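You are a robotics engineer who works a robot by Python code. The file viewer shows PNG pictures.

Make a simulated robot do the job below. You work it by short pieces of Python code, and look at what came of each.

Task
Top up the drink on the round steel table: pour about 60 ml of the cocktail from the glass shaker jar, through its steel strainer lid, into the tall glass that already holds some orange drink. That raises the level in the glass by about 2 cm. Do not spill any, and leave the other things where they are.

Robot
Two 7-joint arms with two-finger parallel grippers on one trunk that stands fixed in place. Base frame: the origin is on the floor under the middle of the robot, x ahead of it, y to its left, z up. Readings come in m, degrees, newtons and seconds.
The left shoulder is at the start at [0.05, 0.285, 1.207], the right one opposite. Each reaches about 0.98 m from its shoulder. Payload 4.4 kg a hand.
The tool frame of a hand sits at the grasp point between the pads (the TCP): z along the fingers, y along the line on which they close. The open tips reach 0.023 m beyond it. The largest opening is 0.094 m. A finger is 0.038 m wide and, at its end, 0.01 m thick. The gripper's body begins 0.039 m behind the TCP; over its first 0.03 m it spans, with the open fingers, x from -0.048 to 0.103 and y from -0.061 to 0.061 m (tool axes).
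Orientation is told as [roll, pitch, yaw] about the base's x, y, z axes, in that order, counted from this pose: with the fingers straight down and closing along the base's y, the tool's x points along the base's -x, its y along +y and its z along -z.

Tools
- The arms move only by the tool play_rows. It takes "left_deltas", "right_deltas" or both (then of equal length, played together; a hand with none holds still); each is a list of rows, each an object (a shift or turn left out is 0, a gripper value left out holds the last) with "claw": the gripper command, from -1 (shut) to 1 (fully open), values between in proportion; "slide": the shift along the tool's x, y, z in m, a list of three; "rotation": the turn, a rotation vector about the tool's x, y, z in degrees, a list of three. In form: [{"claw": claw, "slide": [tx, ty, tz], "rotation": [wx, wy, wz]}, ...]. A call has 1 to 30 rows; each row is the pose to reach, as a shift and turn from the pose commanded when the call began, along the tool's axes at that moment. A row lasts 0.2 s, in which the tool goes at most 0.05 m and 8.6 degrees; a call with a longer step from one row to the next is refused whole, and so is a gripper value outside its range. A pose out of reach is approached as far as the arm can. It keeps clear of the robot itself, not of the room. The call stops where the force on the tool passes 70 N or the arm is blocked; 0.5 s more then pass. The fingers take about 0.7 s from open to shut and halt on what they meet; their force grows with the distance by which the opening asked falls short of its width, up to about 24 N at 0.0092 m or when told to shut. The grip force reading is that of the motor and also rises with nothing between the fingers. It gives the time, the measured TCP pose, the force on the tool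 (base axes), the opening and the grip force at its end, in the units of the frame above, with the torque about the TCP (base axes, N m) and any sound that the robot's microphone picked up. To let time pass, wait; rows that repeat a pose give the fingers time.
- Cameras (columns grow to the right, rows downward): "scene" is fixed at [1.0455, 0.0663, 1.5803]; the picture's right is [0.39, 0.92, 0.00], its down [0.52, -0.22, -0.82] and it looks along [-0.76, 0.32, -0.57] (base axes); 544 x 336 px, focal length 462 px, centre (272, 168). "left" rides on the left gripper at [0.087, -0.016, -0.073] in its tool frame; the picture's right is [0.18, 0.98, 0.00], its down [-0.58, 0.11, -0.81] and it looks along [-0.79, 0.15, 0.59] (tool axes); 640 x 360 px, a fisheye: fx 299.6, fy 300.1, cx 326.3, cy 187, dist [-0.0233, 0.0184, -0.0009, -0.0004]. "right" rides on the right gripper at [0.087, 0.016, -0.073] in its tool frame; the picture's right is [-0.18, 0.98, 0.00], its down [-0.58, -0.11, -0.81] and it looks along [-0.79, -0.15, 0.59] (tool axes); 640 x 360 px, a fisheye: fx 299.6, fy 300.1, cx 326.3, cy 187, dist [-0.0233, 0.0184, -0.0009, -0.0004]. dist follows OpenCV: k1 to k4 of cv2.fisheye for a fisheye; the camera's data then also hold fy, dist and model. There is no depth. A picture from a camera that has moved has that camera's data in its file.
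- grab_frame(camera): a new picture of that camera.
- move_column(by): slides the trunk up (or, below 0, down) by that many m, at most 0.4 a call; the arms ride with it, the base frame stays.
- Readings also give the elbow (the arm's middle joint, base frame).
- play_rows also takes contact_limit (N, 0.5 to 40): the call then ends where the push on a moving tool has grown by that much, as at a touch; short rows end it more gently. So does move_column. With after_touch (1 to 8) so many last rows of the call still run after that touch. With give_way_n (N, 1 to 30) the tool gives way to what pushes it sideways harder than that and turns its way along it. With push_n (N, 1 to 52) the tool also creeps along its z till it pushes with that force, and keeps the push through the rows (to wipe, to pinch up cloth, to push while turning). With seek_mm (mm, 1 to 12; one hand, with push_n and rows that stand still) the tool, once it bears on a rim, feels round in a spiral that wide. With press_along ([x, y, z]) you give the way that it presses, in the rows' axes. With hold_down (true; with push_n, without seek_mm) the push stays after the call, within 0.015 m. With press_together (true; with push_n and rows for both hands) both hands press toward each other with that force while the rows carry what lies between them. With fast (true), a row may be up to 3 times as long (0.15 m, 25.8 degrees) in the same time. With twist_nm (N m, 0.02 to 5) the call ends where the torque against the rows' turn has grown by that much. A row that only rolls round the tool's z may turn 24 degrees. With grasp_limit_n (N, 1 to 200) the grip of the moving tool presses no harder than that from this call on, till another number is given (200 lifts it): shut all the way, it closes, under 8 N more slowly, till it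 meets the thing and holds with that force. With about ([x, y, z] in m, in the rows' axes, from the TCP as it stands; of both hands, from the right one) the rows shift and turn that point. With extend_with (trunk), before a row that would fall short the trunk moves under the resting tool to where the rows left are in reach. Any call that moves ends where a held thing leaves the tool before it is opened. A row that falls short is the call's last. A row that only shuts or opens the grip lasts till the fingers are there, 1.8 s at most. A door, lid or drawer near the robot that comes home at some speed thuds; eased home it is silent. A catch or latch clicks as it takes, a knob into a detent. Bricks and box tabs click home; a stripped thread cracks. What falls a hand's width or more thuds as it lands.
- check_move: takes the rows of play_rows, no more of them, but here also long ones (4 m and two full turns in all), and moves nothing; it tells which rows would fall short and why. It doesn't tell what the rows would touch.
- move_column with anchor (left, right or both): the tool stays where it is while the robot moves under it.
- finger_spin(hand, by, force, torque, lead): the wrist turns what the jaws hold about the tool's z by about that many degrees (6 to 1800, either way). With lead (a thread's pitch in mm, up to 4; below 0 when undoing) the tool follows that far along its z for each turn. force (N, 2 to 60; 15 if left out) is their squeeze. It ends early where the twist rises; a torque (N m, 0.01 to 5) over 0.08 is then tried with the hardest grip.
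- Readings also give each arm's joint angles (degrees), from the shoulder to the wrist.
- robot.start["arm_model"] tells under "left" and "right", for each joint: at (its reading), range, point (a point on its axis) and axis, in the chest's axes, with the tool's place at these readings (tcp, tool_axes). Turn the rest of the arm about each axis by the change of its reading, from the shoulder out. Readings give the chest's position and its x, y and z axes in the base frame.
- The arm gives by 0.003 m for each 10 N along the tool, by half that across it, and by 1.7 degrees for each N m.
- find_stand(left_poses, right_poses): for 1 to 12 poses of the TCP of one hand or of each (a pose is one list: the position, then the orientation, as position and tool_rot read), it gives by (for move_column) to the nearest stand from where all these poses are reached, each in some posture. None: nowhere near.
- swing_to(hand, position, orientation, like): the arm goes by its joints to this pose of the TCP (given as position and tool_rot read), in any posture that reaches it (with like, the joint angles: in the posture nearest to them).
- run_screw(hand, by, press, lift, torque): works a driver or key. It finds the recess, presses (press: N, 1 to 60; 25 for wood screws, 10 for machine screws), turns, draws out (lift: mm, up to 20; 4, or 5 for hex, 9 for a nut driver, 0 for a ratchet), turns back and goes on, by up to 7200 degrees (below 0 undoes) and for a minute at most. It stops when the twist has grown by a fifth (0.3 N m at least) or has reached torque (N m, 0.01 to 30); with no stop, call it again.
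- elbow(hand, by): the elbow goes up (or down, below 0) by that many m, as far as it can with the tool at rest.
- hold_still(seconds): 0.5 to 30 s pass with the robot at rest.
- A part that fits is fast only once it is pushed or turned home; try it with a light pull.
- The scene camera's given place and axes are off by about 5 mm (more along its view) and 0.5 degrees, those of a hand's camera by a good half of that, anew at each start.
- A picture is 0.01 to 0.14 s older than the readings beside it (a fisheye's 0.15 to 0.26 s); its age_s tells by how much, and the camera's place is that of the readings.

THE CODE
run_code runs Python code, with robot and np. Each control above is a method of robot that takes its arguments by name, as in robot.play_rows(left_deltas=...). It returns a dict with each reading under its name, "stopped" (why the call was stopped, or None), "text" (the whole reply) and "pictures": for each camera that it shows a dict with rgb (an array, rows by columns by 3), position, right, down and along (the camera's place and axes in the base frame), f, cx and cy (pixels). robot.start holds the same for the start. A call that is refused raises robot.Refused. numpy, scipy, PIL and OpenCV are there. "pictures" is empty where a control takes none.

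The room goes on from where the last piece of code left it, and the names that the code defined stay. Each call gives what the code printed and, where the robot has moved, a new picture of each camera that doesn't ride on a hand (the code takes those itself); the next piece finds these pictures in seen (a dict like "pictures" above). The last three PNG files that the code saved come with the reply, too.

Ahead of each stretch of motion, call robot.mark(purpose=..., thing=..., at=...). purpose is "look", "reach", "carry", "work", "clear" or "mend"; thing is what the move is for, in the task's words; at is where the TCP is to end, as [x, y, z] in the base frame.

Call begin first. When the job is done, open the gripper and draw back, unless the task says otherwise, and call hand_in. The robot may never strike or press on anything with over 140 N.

Request:
begin()

```text
The code runs in /workdir/runs/start0.
time_s: 0.0
left_position: [0.4451, 0.4601, 1.155]
left_tool_rot: [0.0, 0.0, 0.0]
left_force: [-0.4, 0.3, 0.1]
left_wrist_torque: [0.0, -0.01, 0.0]
left_gripper_width: 0.0941
left_grip_force: 0.2
left_joint angles: [53.5, 73.9, -30.9, 119.9, 93.4, -115.2, 41.7]
left_elbow: [0.1616, 0.6885, 1.1453]
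right_position: [0.511, 0.0014, 1.1947]
right_tool_rot: [0.0, 0.0, 0.0]
right_force: [-0.3, 0.3, 0.3]
right_wrist_torque: [0.0, -0.01, 0.0]
right_gripper_width: 0.094
right_grip_force: 0.1
right_joint angles: [90.8, 14.5, -70.1, 99.1, -85.8, 109.7, -94.6]
right_elbow: [0.4596, -0.3704, 1.2208]
trunk travel left (down, up): [-0.286, 0.277]
chest position: [0.0009, -0.0003, 1.2076]
chest axes: [[1.0, 0.0, 0.0], [0.0, 1.0, 0.0], [0.0, 0.0, 1.0]]
at 0 s; pictures: scene
```

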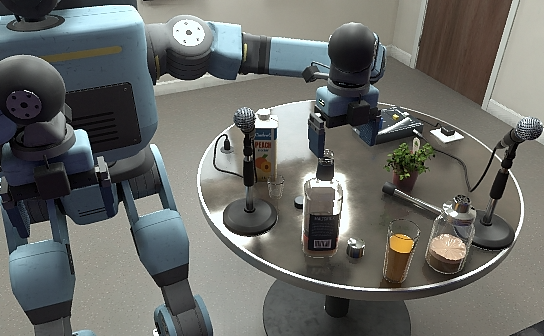

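```python
from PIL import Image
import cv2
print(robot.start.keys())
print(robot.start['arm_model'])
P={}
for c in ['scene','left','right']:
    r=robot.grab_frame(camera=c)
    p=r['pictures'][c]; P[c]=p
    print(c,{k:v for k,v in p.items() if k!='rgb'})
    Image.fromarray(p['rgb']).resize((p['rgb'].shape[1]*2,p['rgb'].shape[0]*2),Image.LANCZOS).save(c+'.png')
```

```text
dict_keys(['stopped', 'text', 'time_s', 'left_position', 'left_tool_rot', 'left_force', 'left_wrist_torque', 'left_gripper_width', 'left_grip_force', 'left_joint angles', 'left_elbow', 'right_position', 'right_tool_rot', 'right_force', 'right_wrist_torque', 'right_gripper_width', 'right_grip_force', 'right_joint angles', 'right_elbow', 'trunk travel left (down, up)', 'chest position', 'chest axes', 'pictures', 'arm_model'])
{'left': {'at': [53.5, 73.9, -30.94, 119.86, 93.41, -115.17, 41.69], 'range': [[-66.0, 170.0], [-23.0, 147.0], [-147.0, 147.0], [2.0, 144.0], [-164.0, 164.0], [-115.0, 115.0], [-172.0, 172.0]], 'point': [[0.05, 0.2094, 0.0], [0.05, 0.285, 0.0], [0.0781, 0.4061, -0.0208], [0.1618, 0.6857, -0.0613], [0.2612, 0.6239, -0.0058], [0.445, 0.4601, 0.1098], [0.445, 0.4602, 0.0548]], 'axis': [[0.0, -1.0, 0.0], [0.5948, 0.0, 0.8039], [-0.2229, -0.9608, 0.1649], [0.3566, -0.2378, -0.9035], [-0.6759, 0.602, -0.4252], [-0.6651, -0.7468, -0.0001], [0.0, -0.0001, 1.0]], 'slides': [False, False, False, False, False, False, False], 'tcp': [0.445, 0.4602, -0.0522], 'tool_axes': [[-1.0, -0.0001, 0.0], [-0.0001, 1.0, 0.0001], [0.0, 0.0001, -1.0]]}, 'right': {'at': [90.84, 14.51, -70.13, 99.06, -85.85, 109.68, -94.58], 'range': [[-66.0, 170.0], [-23.0, 147.0], [-147.0, 147.0], [2.0, 144.0], [-164.0, 164.0], [-115.0, 115.0], [-172.0, 172.0]], 'point': [[0.05, -0.2094, 0.0], [0.05, -0.285, 0.0], [0.172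, -0.3166, 0.0018], [0.4612, -0.372, 0.0128], [0.4907, -0.254, 0.0573], [0.5112, 0.0013, 0.1489], [0.5112, 0.0013, 0.0939]], 'axis': [[0.0, -1.0, 0.0], [0.0147, 0.0, -0.9999], [0.968, -0.2505, 0.0142], [-0.099, -0.329, 0.9391], [0.0754, 0.9386, 0.3368], [-0.9968, 0.08, 0.0], [0.0, 0.0, -1.0]], 'slides': [False, False, False, False, False, False, False], 'tcp': [0.5112, 0.0013, -0.0131], 'tool_axes': [[-1.0, 0.0001, 0.0], [0.0001, 1.0, 0.0], [0.0, 0.0, -1.0]]}}
scene {'position': array([1.0455, 0.0663, 1.5803]), 'right': array([0.3934, 0.9194, 0.    ]), 'down': array([ 0.523 , -0.2238, -0.8224]), 'along': array([-0.7561,  0.3235, -0.5689]), 'f': 461.6, 'cx': 272.0, 'cy': 168.0, 'age_s': 0.021}
left {'position': array([0.3561, 0.4432, 1.2278]), 'right': array([-1.839e-01,  9.830e-01,  7.000e-04]), 'down': array([0.5809, 0.1082, 0.8068]), 'along': array([ 0.793 ,  0.1488, -0.5908]), 'f': 299.6, 'cx': 326.3, 'cy': 187.0, 'fy': 300.1, 'dist': array([-0.0233,  0.0184, -0.0009, -0.0004]), 'model': 'fisheye', 'age_s': 0.192}
right {'position': array([0.4237, 0.0171, 1.2693]), 'right': array([ 1.841e-01,  9.829e-01, -6.000e-04]), 'down': array([ 0.5813, -0.1084,  0.8064]), 'along': array([ 0.7926, -0.1488, -0.5914]), 'f': 299.6, 'cx': 326.3, 'cy': 187.0, 'fy': 300.1, 'dist': array([-0.0233,  0.0184, -0.0009, -0.0004]), 'model': 'fisheye', 'age_s': 0.239}
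at 0 s; pictures: scene.png, left.png, right.png
```

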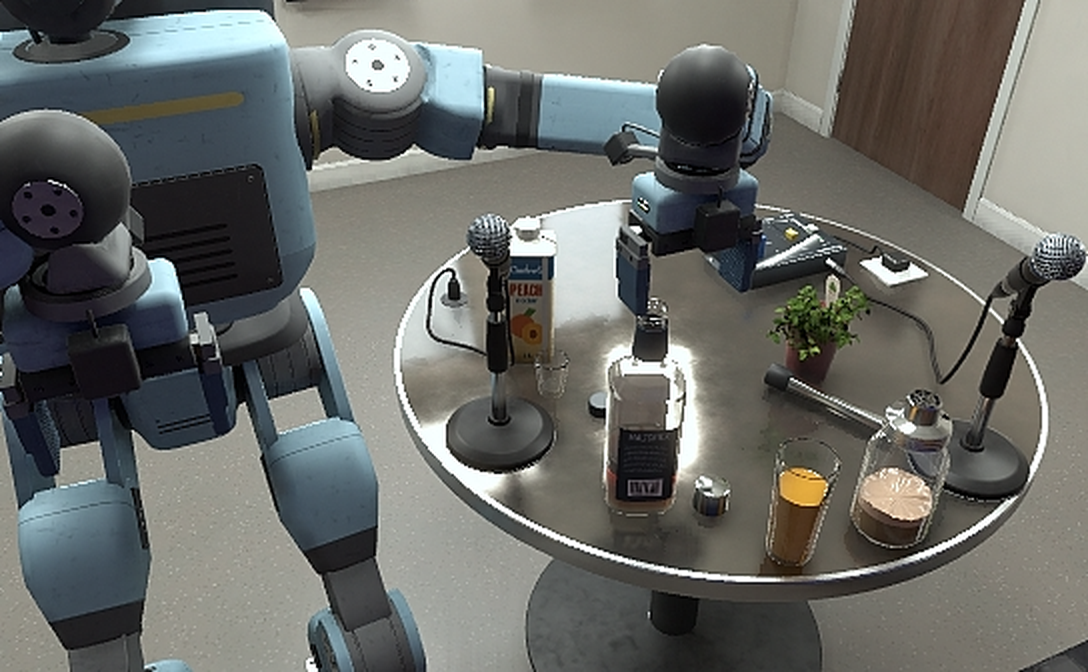

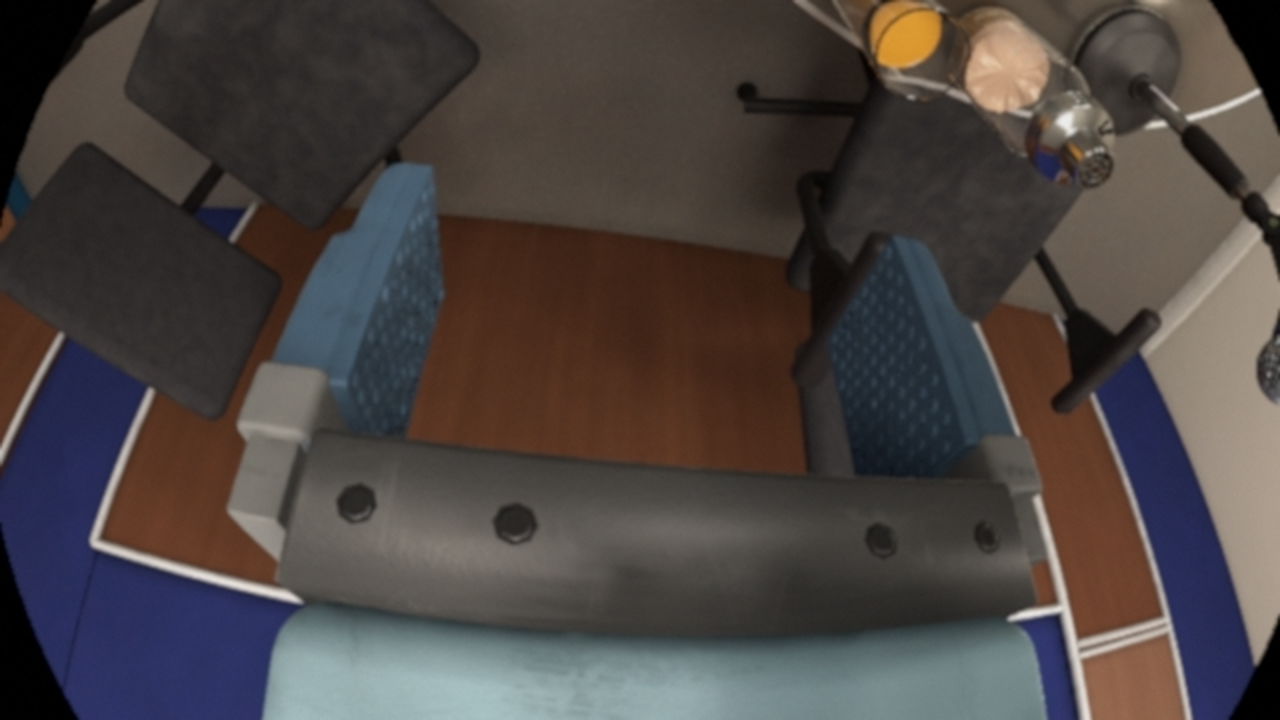

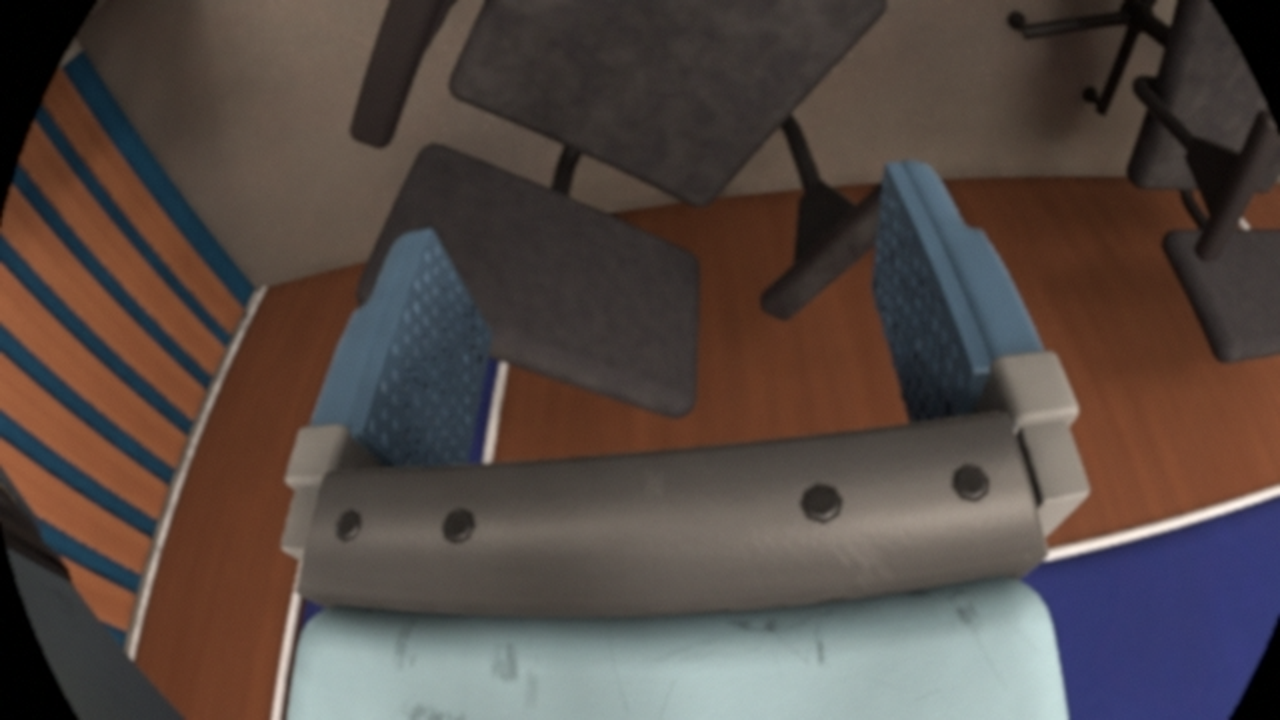

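```python
def avg(c,n=6):
    ps=[robot.grab_frame(camera=c)['pictures'][c] for i in range(n)]
    p=dict(ps[0]); p['rgb']=np.mean([q['rgb'].astype(float) for q in ps],0).astype(np.uint8)
    return p
from PIL import ImageDraw
def crop(p,box,s,name,grid=10,pts=None):
    im=Image.fromarray(p['rgb']).crop(box).resize(((box[2]-box[0])*s,(box[3]-box[1])*s),Image.BICUBIC)
    d=ImageDraw.Draw(im)
    if grid:
        for x in range((box[0]//grid+1)*grid,box[2],grid):
            X=(x+0.5-box[0])*s; d.line([(X,0),(X,6)],fill=(0,255,0)); d.text((X-8,8),str(x),fill=(0,255,0))
        for y in range((box[1]//grid+1)*grid,box[3],grid):
            Y=(y+0.5-box[1])*s; d.line([(0,Y),(6,Y)],fill=(0,255,0)); d.text((8,Y-5),str(y),fill=(0,255,0))
    if pts is not None:
        for u,v in pts:
            X=(u+0.5-box[0])*s;Y=(v+0.5-box[1])*s
            d.ellipse([X-1,Y-1,X+1,Y+1],fill=(255,0,255))
    im.save(name)
S0=avg('scene'); L0=avg('left')
crop(S0,(370,180,500,300),8,'a.png')
crop(L0,(400,0,640,130),6,'b.png')
crop(S0,(180,80,544,336),4,'c.png',20)
```

```text
at 0 s; pictures: a.png, b.png, c.png
```

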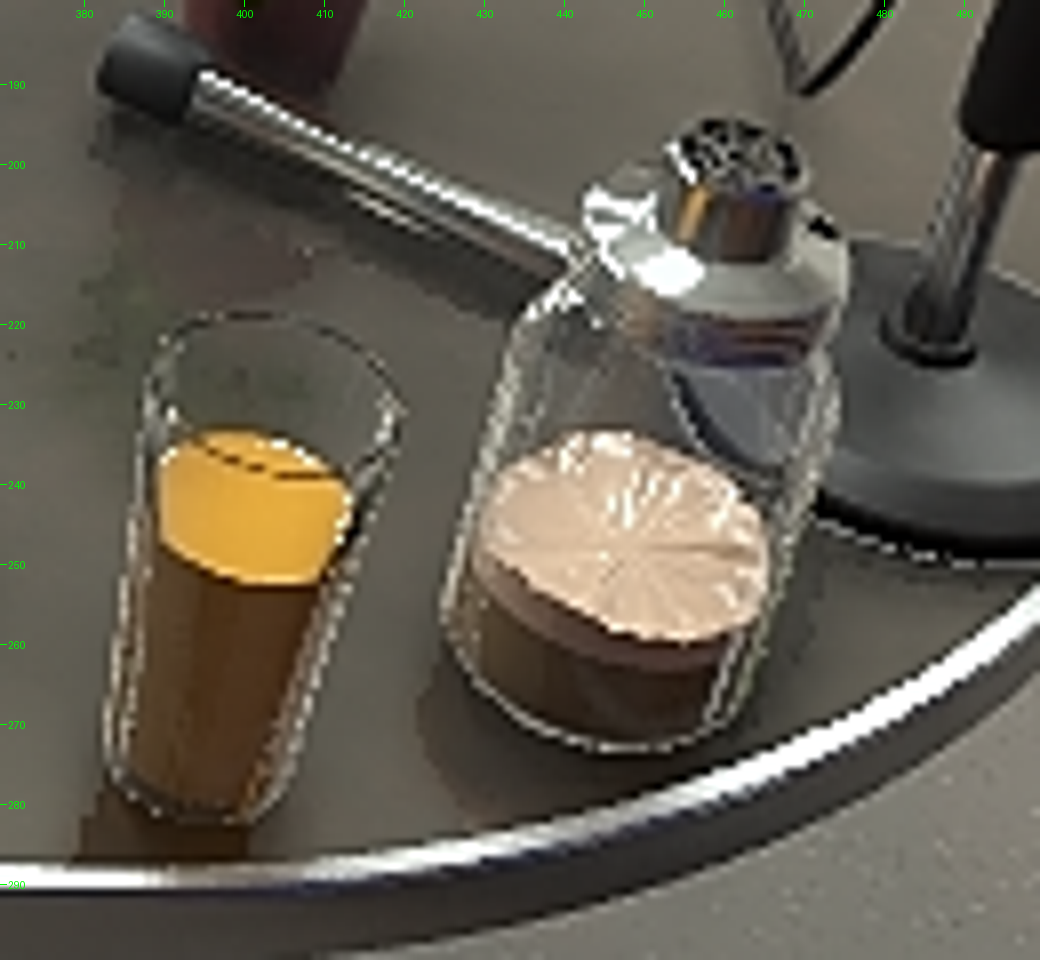

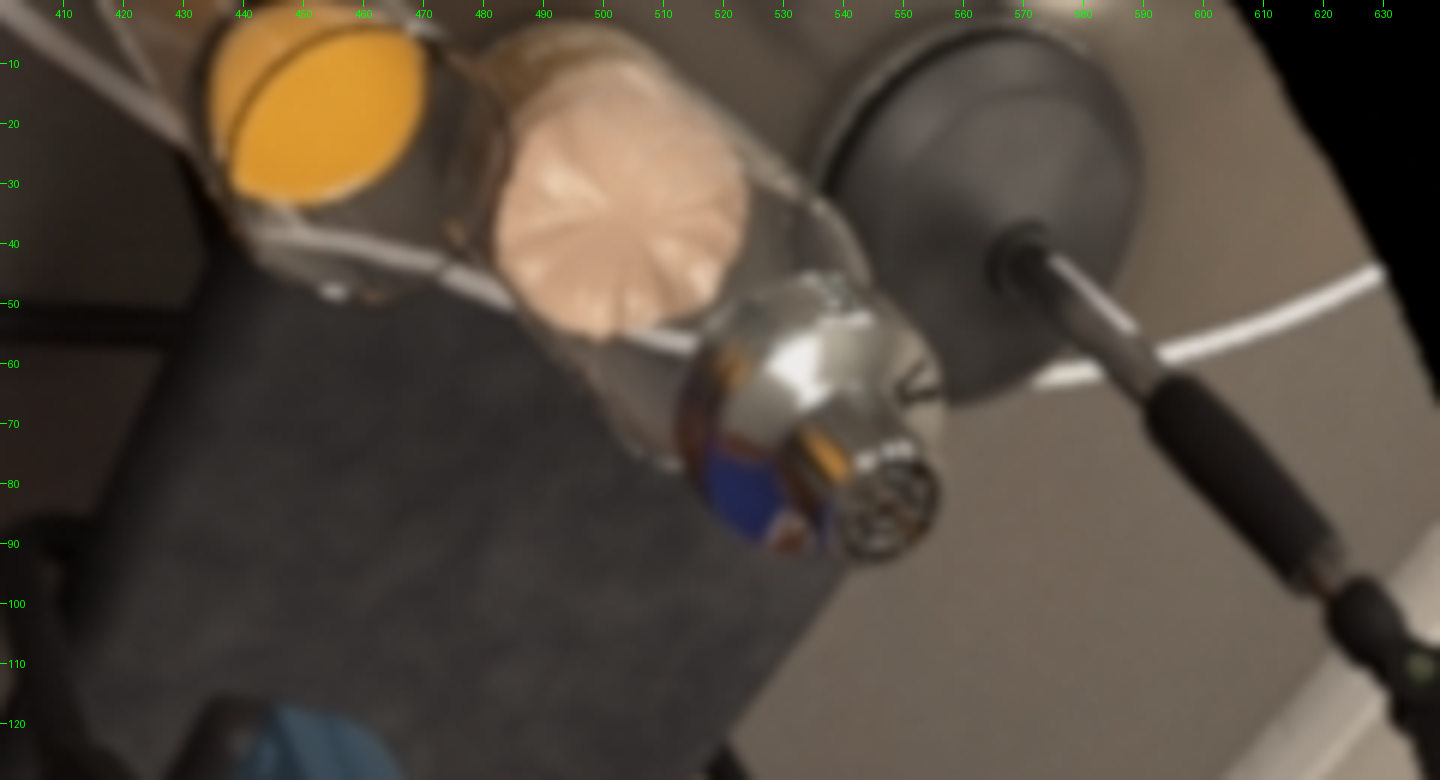

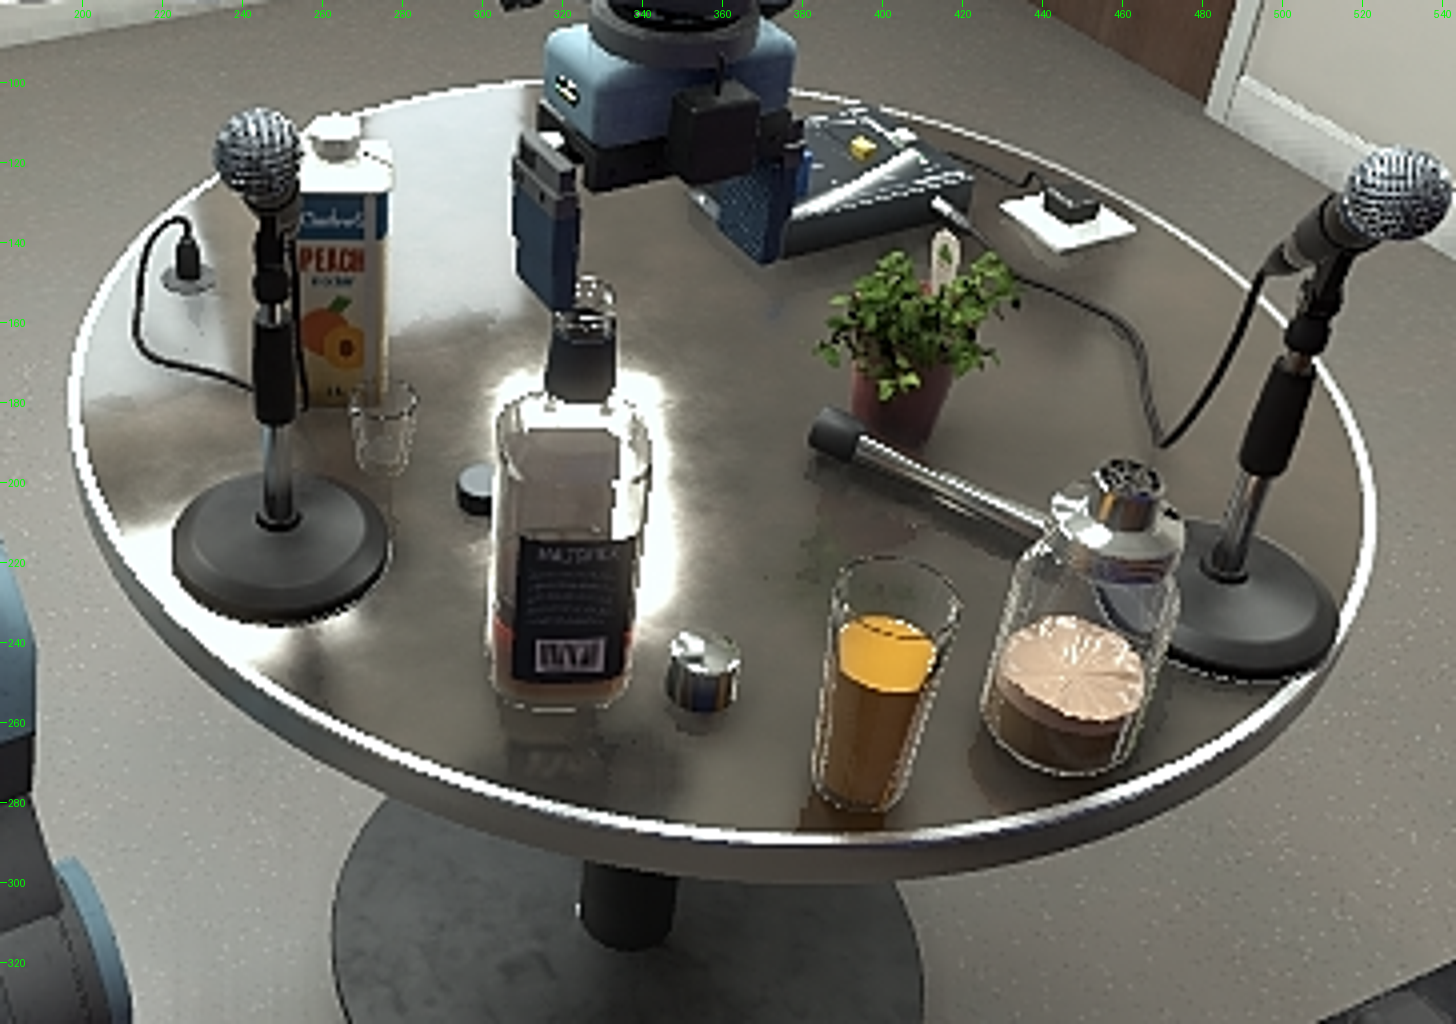

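```python
from scipy.spatial.transform import Rotation as Rot
from scipy.optimize import least_squares
def cam(p): return np.array([p['right'],p['down'],p['along']])
def ray(p,u,v):
    x=(u-p['cx'])/p['f']; y=(v-p['cy'])/p.get('fy',p['f'])
    if p.get('model')=='fisheye':
        td=np.hypot(x,y); k=p['dist']; t=td
        for i in range(30): t=td/(1+k[0]*t**2+k[1]*t**4+k[2]*t**6+k[3]*t**8)
        d=np.array([x/td*np.sin(t),y/td*np.sin(t),np.cos(t)])
    else: d=np.array([x,y,1.])
    d=cam(p).T@d
    return d/np.linalg.norm(d)
def proj(p,X):
    X=np.atleast_2d(X); c=(X-p['position'])@cam(p).T
    if p.get('model')=='fisheye':
        r=np.hypot(c[:,0],c[:,1])+1e-12; t=np.arctan2(r,c[:,2]);k=p['dist']
        td=t*(1+k[0]*t**2+k[1]*t**4+k[2]*t**6+k[3]*t**8)
        x=c[:,0]/r*td;y=c[:,1]/r*td
    else: x=c[:,0]/c[:,2];y=c[:,1]/c[:,2]
    return np.c_[x*p['f']+p['cx'],y*p.get('fy',p['f'])+p['cy']]
def tri(*obs):
    A=np.zeros((3,3));b=np.zeros(3)
    for p,u,v in obs:
        d=ray(p,u,v);M=np.eye(3)-np.outer(d,d);A+=M;b+=M@p['position']
    X=np.linalg.solve(A,b)
    return X.round(4),[ (proj(p,X)[0]-[u,v]).round(1) for p,u,v in obs]
def atz(p,u,v,z):
    d=ray(p,u,v); return (p['position']+d*(z-p['position'][2])/d[2]).round(4)
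print('strainer',tri((S0,461.7,199),(L0,547.3,84.5)))
print('glass rim',tri((S0,403.8,228.8),(L0,461,27)))
print('glass liq',tri((S0,401.3,243),(L0,452,15.8)))
print('jar liq',tri((S0,447.5,247),(L0,503.5,35)))
print('mic base',tri((S0,485.5,221.5),(L0,570,43)))
print('mic handle lower',tri((S0,493.5,195),(L0,594,66)))
print('mic handle upper',tri((S0,502,170),(L0,618,94)))
```

```text
strainer (array([0.4665, 0.7748, 0.9321]), [array([-0.9,  1. ]), array([1.6, 1.4])])
glass rim (array([0.4548, 0.6359, 0.8838]), [array([-0.9,  0.5]), array([1.4, 1.1])])
glass liq (array([0.4551, 0.6383, 0.8407]), [array([-0.5,  0.2]), array([0.7, 0.5])])
jar liq (array([0.4667, 0.7743, 0.7847]), [array([-1. ,  0.7]), array([1.3, 1. ])])
mic base (array([0.4187, 0.9461, 0.7671]), [array([-0.9,  1. ]), array([1.4, 1.1])])
mic handle lower (array([0.4174, 0.9432, 0.854 ]), [array([-1.2,  1.6]), array([2.1, 1.7])])
mic handle upper (array([0.419 , 0.9413, 0.9325]), [array([-1.1,  1.8]), array([2.3, 1.9])])
at 0 s; pictures: none, as the robot has not moved
```

```python
def circ(c,r,n=48,ax=None):
    t=np.linspace(0,2*np.pi,n,endpoint=False)
    if ax is None: a=np.array([1.,0,0]);b=np.array([0,1.,0])
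    else:
        ax=np.array(ax)/np.linalg.norm(ax); a=np.cross(ax,[0.3,0.5,0.81]);a/=np.linalg.norm(a);b=np.cross(ax,a)
    return np.array(c)+r*(np.outer(np.cos(t),a)+np.outer(np.sin(t),b))
def fitc(p,uv,z):
    X=np.array([atz(p,u,v,z) for u,v in uv])
    f=lambda q:np.hypot(X[:,0]-q[0],X[:,1]-q[1])-q[2]
    s=least_squares(f,[X[:,0].mean(),X[:,1].mean(),0.03]); return s.x.round(4),np.abs(s.fun).max().round(4)
def cv(pts,box,s): return [(x/s+box[0]-0.5,y/s+box[1]-0.5) for x,y in pts]
bA=(370,180)
rimS=cv([(146,385),(165,342),(205,318),(250,313),(310,324),(365,358),(400,410),(385,450),(340,474),(290,475),(235,462),(185,435)],bA,8)
liqS=cv([(158,485),(175,450),(225,431),(290,441),(335,473),(352,520),(320,579),(270,586),(210,571),(165,535)],bA,8)
botS=cv([(108,755),(125,790),(165,817),(215,824),(255,815),(285,785)],bA,8)
jbotS=cv([(445,620),(470,680),(530,725),(600,748),(660,748),(720,730),(752,690)],bA,8)
jliqS=cv([(478,525),(500,475),(550,442),(610,432),(680,447),(740,490),(767,550),(745,615),(690,641),(620,632),(540,592)],bA,8)
for z in [0.72,0.73,0.74,0.75]:
    print(z,fitc(S0,botS,z),fitc(S0,jbotS,z))
for z in [0.875,0.884,0.89]: print('rim',z,fitc(S0,rimS,z))
for z in [0.835,0.84,0.845]: print('liq',z,fitc(S0,liqS,z))
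for z in [0.78,0.785,0.79]: print('jliq',z,fitc(S0,jliqS,z))
bB=(400,0)
rimL=cv([(232,150),(255,90),(310,45),(380,28),(440,45),(490,95),(505,160),(490,230),(440,283),(375,300),(300,282),(250,230)],bB,6)
for z in [0.875,0.884,0.89]: print('rimL',z,fitc(L0,rimL,z))
tab=cv([(73,400),(100,505),(200,630),(400,750),(640,820),(860,840),(1100,800),(1300,680),(1370,520),(1330,385),(1200,250),(1000,140),(480,88),(200,195),(110,300)],(180,80),4)
print(fitc(S0,tab,0.74))
```

```text
0.72 (array([0.4419, 0.6504, 0.0269]), np.float64(0.0006)) (array([0.4508, 0.7968, 0.0471]), np.float64(0.0011))
0.73 (array([0.4488, 0.6436, 0.0267]), np.float64(0.0006)) (array([0.4577, 0.7883, 0.0465]), np.float64(0.0011))
0.74 (array([0.4558, 0.6368, 0.0263]), np.float64(0.0006)) (array([0.4646, 0.7798, 0.046 ]), np.float64(0.0011))
0.75 (array([0.4629, 0.63  , 0.026 ]), np.float64(0.0006)) (array([0.4716, 0.7712, 0.0453]), np.float64(0.0011))
rim 0.875 (array([0.446 , 0.6461, 0.0341]), np.float64(0.0014))
rim 0.884 (array([0.4537, 0.6387, 0.0336]), np.float64(0.0014))
rim 0.89 (array([0.4588, 0.6337, 0.0333]), np.float64(0.0014))
liq 0.835 (array([0.4503, 0.6444, 0.0303]), np.float64(0.0032))
liq 0.84 (array([0.4543, 0.6405, 0.0301]), np.float64(0.0032))
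liq 0.845 (array([0.4582, 0.6367, 0.0299]), np.float64(0.0032))
jliq 0.78 (array([0.4602, 0.7859, 0.0437]), np.float64(0.0034))
jliq 0.785 (array([0.4639, 0.7814, 0.0435]), np.float64(0.0033))
jliq 0.79 (array([0.4675, 0.7769, 0.0432]), np.float64(0.0033))
rimL 0.875 (array([0.4571, 0.6397, 0.0334]), np.float64(0.0017))
rimL 0.884 (array([0.4545, 0.6347, 0.0325]), np.float64(0.0016))
rimL 0.89 (array([0.4528, 0.6314, 0.032 ]), np.float64(0.0016))
(array([0.0318, 0.7855, 0.4922]), np.float64(0.0061))
at 0 s; pictures: none, as the robot has not moved
```

```python
J=np.array([0.4665,0.7765]);G=np.array([0.4545,0.637])
crop(S0,(415,185,485,280),11,'a.png',5)
crop(L0,(470,0,570,100),11,'b.png',5)
def sil(p,uv,c):
    # distance of the ray from the vertical axis and height at the closest point
    out=[]
    for u,v in uv:
        d=ray(p,u,v);o=p['position']; t=((c-o[:2])@d[:2])/(d[:2]@d[:2]); X=o+t*d
        e=X[:2]-c
        out.append((round(float(np.linalg.norm(e)*np.sign(d[0]*e[1]-d[1]*e[0])),4),round(float(X[2]),4)))
    return out
print(sil(S0,cv([(445,600),(470,510),(490,420),(512,340),(583,210),(667,160),(806,170),(848,270),(838,400),(805,510),(760,670)],bA,8),J))
print(sil(L0,cv([(520,320),(580,390),(630,450),(680,440),(720,510),(840,540),(930,470),(935,370),(860,250),(760,155),(680,90)],bB,6),J))
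```

```text
[(0.0445, 0.7415), (0.0441, 0.7804), (0.0451, 0.8174), (0.0449, 0.8495), (0.0353, 0.9024), (0.0172, 0.9267), (-0.0181, 0.9362), (-0.0361, 0.9078), (-0.0441, 0.863), (-0.0451, 0.8203), (-0.0473, 0.7552)]
[(-0.0487, 0.7867), (-0.0475, 0.8271), (-0.0464, 0.8581), (-0.0334, 0.8652), (-0.0362, 0.8939), (-0.0155, 0.9248), (0.0139, 0.9273), (0.0321, 0.9077), (0.0405, 0.8624), (0.0411, 0.8087), (0.0402, 0.7621)]
at 0 s; pictures: a.png, b.png
```

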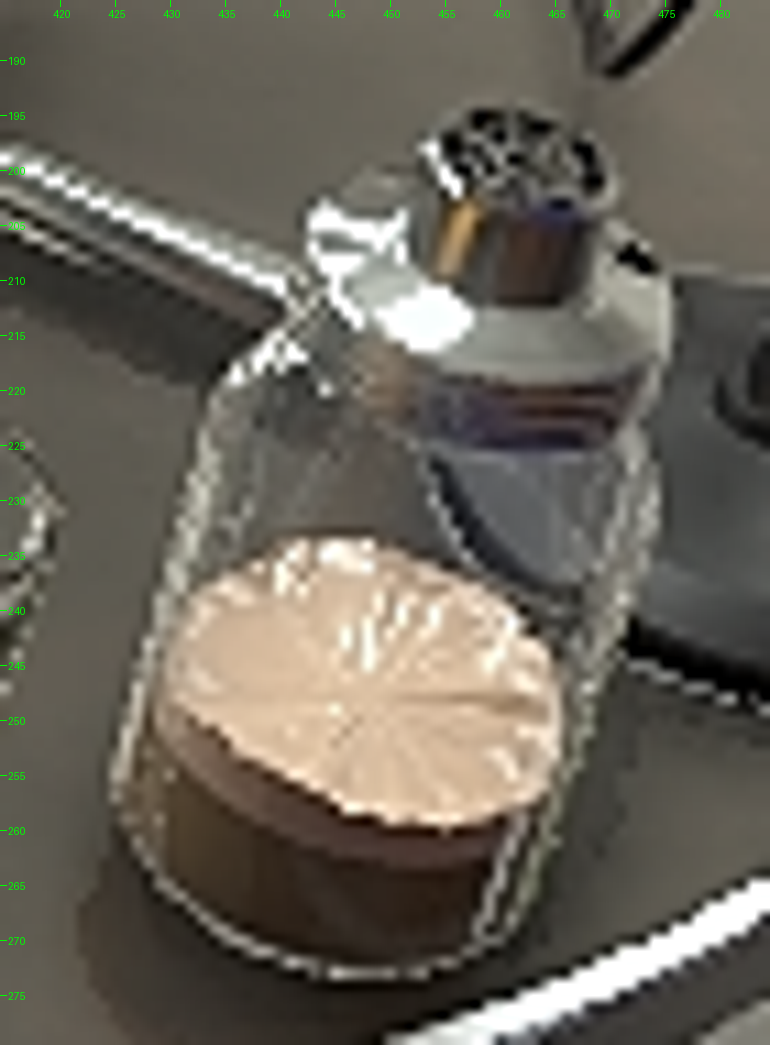

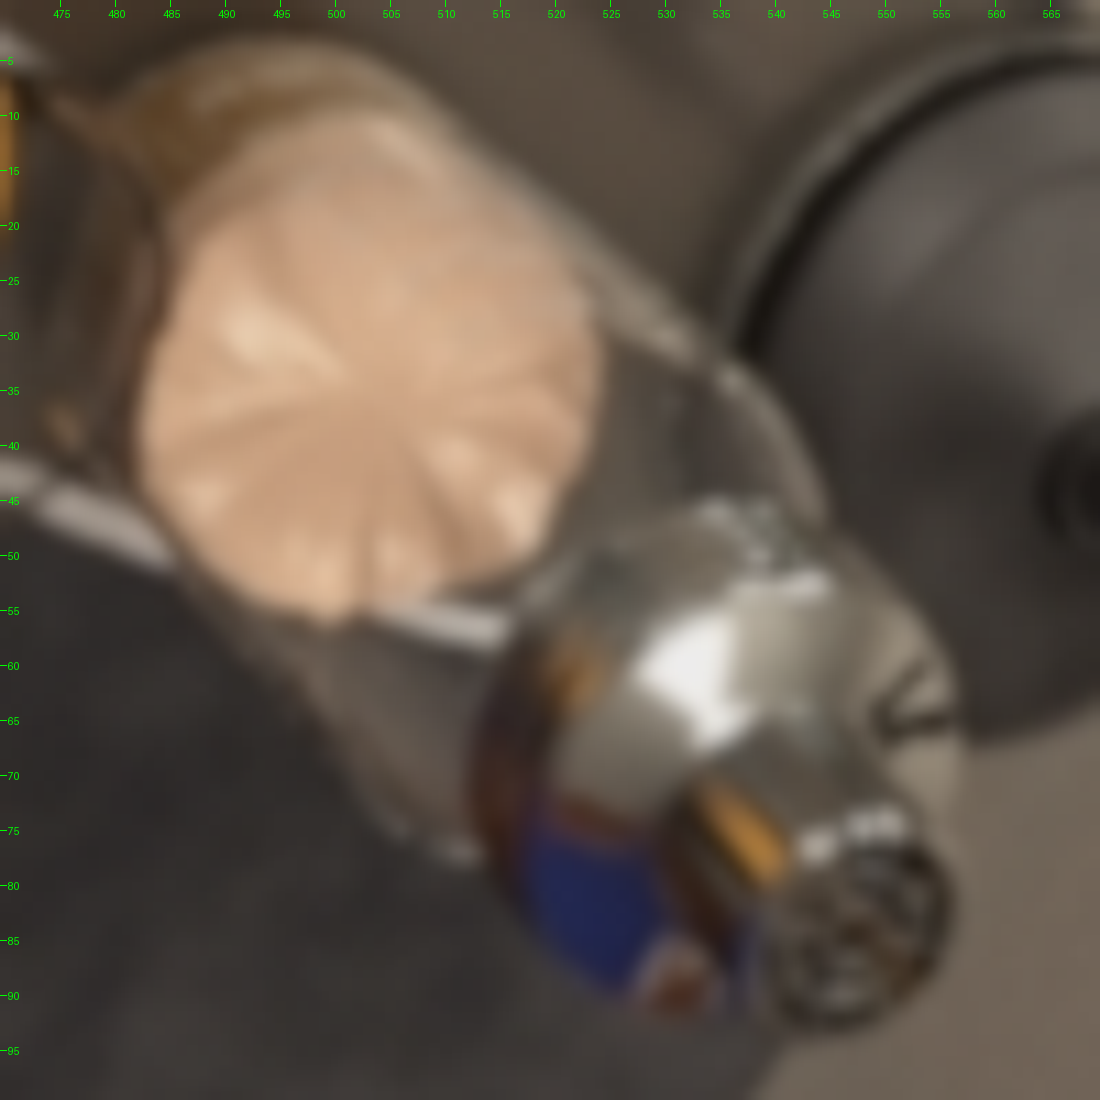

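```python
ZT=0.742
bC=(180,80)
def base_top(b,t):
    (u,v),(u2,v2)=cv([b,t],bC,4); X=atz(S0,u,v,ZT); return X, sil(S0,[(u2,v2)],X[:2])
for n,b,t in [('bottle',(562,665),(585,285)),('cap',(702,688),(704,652)),('plant',(893,430),(945,230)),('micR',(1222,615),(1400,150)),('micL',(281,560),(258,115)),('carton',(345,385),(335,118)),('shot',(383,460),(383,395)),('mud',(835,447),(835,420)),('mud2',(1040,548),(1040,520))]:
    print(n,*base_top(b,t))
print('plant leaves',sil(S0,cv([(815,350),(1020,275),(900,255)],bC,4),atz(S0,*cv([(893,430)],bC,4)[0],ZT)[:2]))
print('mic head',tri((S0,529.5,127.5),(L0,643,184)))
AM=robot.start['arm_model']['left']
def fk(q,chest=np.array([0.0009,-0.0003,1.2076])):
    R=np.eye(3);t=np.zeros(3);pts=[]
    for i in range(7):
        p=np.array(AM['point'][i]);a=np.array(AM['axis'][i]);a=a/np.linalg.norm(a)
        pts.append(R@p+t+chest)
        Ri=Rot.from_rotvec(a*np.radians(q[i]-AM['at'][i])).as_matrix()
        t=R@(p-Ri@p)+t;R=R@Ri
    return R@np.array(AM['tcp'])+t+chest, R@np.array(AM['tool_axes']).T, np.array(pts)
q0=robot.start['left_joint angles']
print(fk(q0))
R0=np.diag([-1.,1,-1])
def rpy2R(r): return Rot.from_euler('xyz',r,degrees=True).as_matrix()@R0
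def R2rpy(R): return Rot.from_matrix(R@R0).as_euler('xyz',degrees=True)
```

```text
bottle [0.3024 0.5183 0.742 ] [(0.0044, 1.0307)]
cap [0.3554 0.59   0.742 ] [(0.0019, 0.7727)]
plant [0.1788 0.8656 0.742 ] [(-0.0077, 0.9186)]
micR [0.433  0.9425 0.742 ] [(-0.0063, 1.0919)]
micL [0.1361 0.3889 0.742 ] [(0.004, 1.0834)]
carton [-0.0373  0.5084  0.742 ] [(0.0053, 0.9744)]
shot [0.0614 0.4978 0.742 ] [(0.0003, 0.8012)]
mud [0.1792 0.8132 0.742 ] [(0.0034, 0.7663)]
mud2 [0.3312 0.8768 0.742 ] [(0.0047, 0.7655)]
plant leaves [(0.066, 0.8024), (-0.0629, 0.8951), (0.0189, 0.8928)]
mic head (array([0.467 , 0.9165, 1.0824]), [array([-0.6,  1.8]), array([2. , 1.8])])
(array([0.44572469, 0.45983205, 1.15562849]), array([[-9.99999839e-01,  1.66282287e-04,  5.51143617e-04],
       [ 1.66645839e-04,  9.99999779e-01,  6.59663823e-04],
       [-5.51023799e-04,  6.59755562e-04, -9.99999636e-01]]), array([[0.0509    , 0.2091    , 1.2076    ],
       [0.0509    , 0.2847    , 1.2076    ],
       [0.079     , 0.4058    , 1.1868    ],
       [0.16269497, 0.68540333, 1.14631263],
       [0.26201662, 0.62354691, 1.20188999],
       [0.44563537, 0.45964139, 1.31762838],
       [0.44566572, 0.45977217, 1.26262845]]))
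at 0 s; pictures: none, as the robot has not moved
```

```python
lo=np.array(AM['range'])[:,0];hi=np.array(AM['range'])[:,1]
def Rg(psi,tilt=0,pitch=0):
    p=np.radians(psi);z=np.array([np.cos(p),np.sin(p),0]);x=np.array([0,0,1.]);y=np.cross(z,x)
    R=np.c_[x,y,z]
    return Rot.from_rotvec(z*np.radians(tilt)).as_matrix()@R@Rot.from_euler('y',-pitch,degrees=True).as_matrix()
def ik(p,R,qs,w=1e-4,chest=np.array([0.0009,-0.0003,1.2076])):
    qs=np.clip(qs,lo+.01,hi-.01)
    def f(q):
        t,Rr,_=fk(q,chest); return np.r_[t-p,0.2*Rot.from_matrix(Rr@R.T).as_rotvec(),w*np.radians(q-qs)]
    s=least_squares(f,qs,bounds=(lo,hi)); return s.x,np.linalg.norm(s.fun[:6])
np.set_printoptions(precision=4,suppress=True,linewidth=170)
print(Rg(15,90)[:,0],Rg(15,0,30)[:,2])
for psi in [5,15,25]:
    R=Rg(psi);p=np.r_[J,0.822]-0.009*R[:,2]
    for seed in [[30,70,-30,70,93,60,-140],[30,70,-30,70,93,60,160],[30,70,-30,70,-87,-60,0]]:
        q,e=ik(p,R,np.array(seed,float)); pts=fk(q)[2]
        R2=Rg(psi,115);p2=np.r_[G,0.915]-0.11*R2[:,0]-0.009*R[:,2]
        s=q.copy(); 
        for tl in np.linspace(0,1,8):
            s,e2=ik(p+(p2-p)*tl,Rg(psi,115*tl),s)
        print(psi,q.round(0),round(e,4),'elbow',pts[3].round(3),'| pour',s.round(0),round(e2,4),fk(s)[2][3].round(3))
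    print(R2rpy(R))
```

```text
[ 0.2588 -0.9659  0.    ] [ 0.8365  0.2241 -0.5   ]
5 [ -30.   71.   -6.   79.   68.   39. -172.] 0.0 elbow [-0.002  0.681  1.077] | pour [ -18.   30.   46.  102.  -84.   31. -172.] 0.0 [-0.048  0.507  0.865]
5 [-26.  79. -20.  82.  90.  46. 172.] 0.0228 elbow [0.03  0.695 1.12 ] | pour [-27. 112. -41. 102. 111.  69.  67.] 0.0 [0.131 0.678 1.333]
5 [  2.  83. -55.  78. -92. -54.   4.] 0.0 elbow [0.064 0.7   1.143] | pour [  -1.  105.  -56.  102.  -76.  -59. -117.] 0.0 [0.064 0.695 1.301]
solution.py:74: UserWarning: Gimbal lock detected. Setting third angle to zero since it is not possible to uniquely determine all angles.
[175.  90.   0.]
15 [ -26.   48.   17.   83.   46.   18. -172.] 0.0 elbow [-0.054  0.603  0.954] | pour [ -43.   47.   38.  107.  -66.   -5. -172.] 0.0 [-0.126  0.6    0.993]
15 [  1.  83. -53.  83. 103.  54. 171.] 0.0 elbow [0.063 0.7   1.143] | pour [ -5. 107. -55. 107. 118.  64.  54.] 0.0 [0.072 0.691 1.313]
15 [  1.  83. -54.  83. -77. -54.  -9.] 0.0 elbow [0.064 0.7   1.143] | pour [  -5.  107.  -55.  107.  -62.  -64. -126.] 0.0 [0.072 0.691 1.313]
[165.  90.   0.]
25 [  78.   77. -147.   78.  117.   69. -172.] 0.0509 elbow [0.15  0.691 1.169] | pour [ 122.  123. -143.  112.  -55.  -30. -172.] 0.0 [-0.125  0.645  1.08 ]
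25 [  0.  82. -52.  86. 117.  57. 159.] 0.0 elbow [0.064 0.699 1.137] | pour [ -8. 108. -53. 112. 131.  70.  46.] 0.0 [0.078 0.69  1.318]
25 [  1.  82. -53.  86. -63. -57. -21.] 0.0 elbow [0.065 0.699 1.137] | pour [  -7.  108.  -54.  112.  -49.  -70. -134.] 0.0 [0.076 0.69  1.317]
[155.  90.   0.]
at 0 s; pictures: none, as the robot has not moved
```

```python
PSI=20
cmd={'p':np.array(robot.start['left_position']),'R':rpy2R(robot.start['left_tool_rot'])}
def rows_for(poses,claw=None):
    rows=[]
    for i,(p,R) in enumerate(poses):
        r={'slide':(cmd['R'].T@(p-cmd['p'])).tolist(),'rotation':Rot.from_matrix(cmd['R'].T@R).as_rotvec(degrees=True).tolist()}
        if claw is not None: r['claw']=float(claw if np.isscalar(claw) else claw[i])
        rows.append(r)
    return rows
def steps(poses):
    ps=[(cmd['p'],cmd['R'])]+list(poses)
    return max(np.linalg.norm(a[0]-b[0]) for a,b in zip(ps,ps[1:])),max(np.degrees(Rot.from_matrix(a[1].T@b[1]).magnitude()) for a,b in zip(ps,ps[1:]))
OBS={'bottle':(0.302,0.518,0.058,0.955),'neck':(0.302,0.518,0.022,1.035),'cap':(0.355,0.59,0.02,0.775),'plant':(0.179,0.866,0.072,0.92),'micR':(0.42,0.943,0.02,1.06),'micRh':(0.467,0.917,0.03,1.11),'micL':(0.15,0.38,0.06,1.11),'carton':(-0.037,0.508,0.055,0.98),'glass':(*G,0.034,0.885),'jar':(*J,0.045,0.935),'mud':(0.179,0.813,0.025,0.772)}
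def body(q):
    t,R,P=fk(q); S=[]
    for s in np.linspace(0,1,8): S.append((P[1]+(P[3]-P[1])*s,0.07)); S.append((P[3]+(P[5]-P[3])*s,0.06))
    S.append((t-0.11*R[:,2],0.06))
    for y in (-0.052,0.052):
        for x in (-0.012,0.012):
            for z in (0.016,-0.02): S.append((t+R@[x,y,z],0.008))
        for x in (-0.035,0.025): S.append((t+R@[x,y,-0.055],0.016))
    S.append((t+R@[0.09,-0.016,-0.075],0.028))
    return S
def clear(q,skip=()):
    out={}
    for n,(x,y,r,zt) in OBS.items():
        if n in skip: continue
        out[n]=min(np.hypot(max(np.hypot(c[0]-x,c[1]-y)-r,0),max(c[2]-zt,0))-rr for c,rr in body(q))
    n=min(out,key=out.get); return n,round(out[n],3)
def ease(n,a=0.2):
    t=(np.arange(n)+0.5)/n; v=np.minimum(1,np.minimum(t,1-t)/a); return np.cumsum(v)/v.sum()
def bez(P,s):
    P=[np.array(p,float) for p in P]
    while len(P)>1: P=[a+(b-a)*s for a,b in zip(P,P[1:])]
    return P[0]
RG=Rg(PSI); zt=RG[:,2]
A=np.r_[J,1.03]-0.09*zt
rv=Rot.from_matrix(RG@cmd['R'].T).as_rotvec(); ang=np.linalg.norm(rv); print(np.degrees(ang),rv/ang,A)
paths={}
for name,v in [('short',rv),('long',rv/ang*(ang-2*np.pi))]:
    poses=[(bez([cmd['p'],[0.47,0.56,1.19],[0.40,0.73,1.19],A],s),Rot.from_rotvec(v*s).as_matrix()@cmd['R']) for s in ease(28,0.15)]
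    paths[name]=poses; print(name,steps(poses))
    q=np.array(q0)
    for i,(p,R) in enumerate(poses):
        q,e=ik(p,R,q)
        if i%3==0: print(i,q.round(0),round(e,4),fk(q)[2][3].round(2),R[:,2].round(2),clear(q))
    print(robot.check_move(left_deltas=rows_for(poses))['text'])
```

```text
165.89395573943364 [ 0.7017  0.1237 -0.7017] [0.3819 0.7457 1.03  ]
short (np.float64(0.017527661562287623), np.float64(6.967546141056247))
0 [  55.   74.  -32.  120.   93. -115.   41.] 0.0 [0.16 0.69 1.15] [-0.    0.01 -1.  ] ('micL', np.float64(0.01))
3 [  77.   78.  -57.  119.   90. -115.   29.] 0.0 [0.15 0.69 1.19] [-0.02  0.16 -0.99] ('micL', np.float64(0.025))
6 [ 111.   81.  -96.  119.   79. -115.    8.] 0.0 [0.13 0.7  1.24] [ 0.02  0.41 -0.91] ('micL', np.float64(0.038))
9 [ 120.   85. -107.  122.   62. -115.  -14.] 0.0 [0.1  0.7  1.23] [ 0.11  0.61 -0.78] ('micL', np.float64(0.038))
12 [ 117.   92. -106.  126.   42. -108.  -36.] 0.0 [0.06 0.71 1.2 ] [ 0.25  0.75 -0.62] ('micL', np.float64(0.035))
15 [ 112.  102. -106.  129.   25.  -92.  -55.] 0.0 [-0.01  0.7   1.18] [ 0.43  0.79 -0.43] ('micL', np.float64(0.036))
18 [ 105.  111. -107.  129.   10.  -70.  -66.] 0.0 [-0.08  0.68  1.17] [ 0.61  0.75 -0.26] ('micL', np.float64(0.042))
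21 [  99.  118. -111.  125.   -9.  -46.  -67.] 0.0 [-0.13  0.66  1.17] [ 0.78  0.62 -0.11] ('micL', np.float64(0.047))
24 [ 107.  123. -122.  118.  -37.  -25.  -62.] 0.0 [-0.15  0.64  1.13] [ 0.9   0.43 -0.02] ('micL', np.float64(0.045))
27 [ 116.  127. -127.  115.  -49.  -16.  -61.] 0.0 [-0.16  0.63  1.09] [0.94 0.34 0.  ] ('micL', np.float64(0.042))
every row is in reach
long (np.float64(0.017527661562287623), np.float64(8.152453858943812))
0 [  53.   74.  -31.  120.   94. -114.   42.] 0.0 [0.16 0.69 1.15] [ 0.   -0.01 -1.  ] ('micL', np.float64(0.009))
3 [  48.   81.  -27.  116.  102. -104.   46.] 0.0 [0.12 0.7  1.17] [ 0.05 -0.18 -0.98] ('micL', np.float64(0.02))
6 [ 44.  96. -32. 112. 119. -80.  47.] 0.0 [0.04 0.7  1.25] [ 0.19 -0.43 -0.88] ('micL', np.float64(0.043))
9 [ 49. 107. -47. 108. 139. -63.  44.] 0.0 [-0.02  0.69  1.29] [ 0.39 -0.58 -0.71] ('micL', np.float64(0.052))
12 [ 71. 110. -71. 107. 149. -54.  48.] 0.0 [-0.06  0.69  1.25] [ 0.61 -0.62 -0.5 ] ('micL', np.float64(0.051))
15 [ 80. 114. -85. 107. 163. -41.  49.] 0.0 [-0.1   0.68  1.24] [ 0.8  -0.52 -0.29] ('micL', np.float64(0.052))
18 [ 101.  120. -103.  109.  164.  -29.   59.] 0.0 [-0.13  0.66  1.17] [ 0.94 -0.32 -0.12] ('micL', np.float64(0.047))
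21 [ 114.  126. -116.  111.  164.  -14.   68.] 0.0 [-0.16  0.64  1.1 ] [ 1.   -0.04 -0.01] ('micL', np.float64(0.043))
24 [ 124.  131. -126.  114.  164.    3.   76.] 0.0 [-0.16  0.61  1.05] [0.97 0.24 0.01] ('carton', np.float64(0.037))
27 [ 128.  134. -130.  114.  164.   10.   79.] 0.0 [-0.16  0.6   1.03] [ 0.94  0.34 -0.  ] ('carton', np.float64(0.017))
every row is in reach
at 0 s; pictures: scene
```

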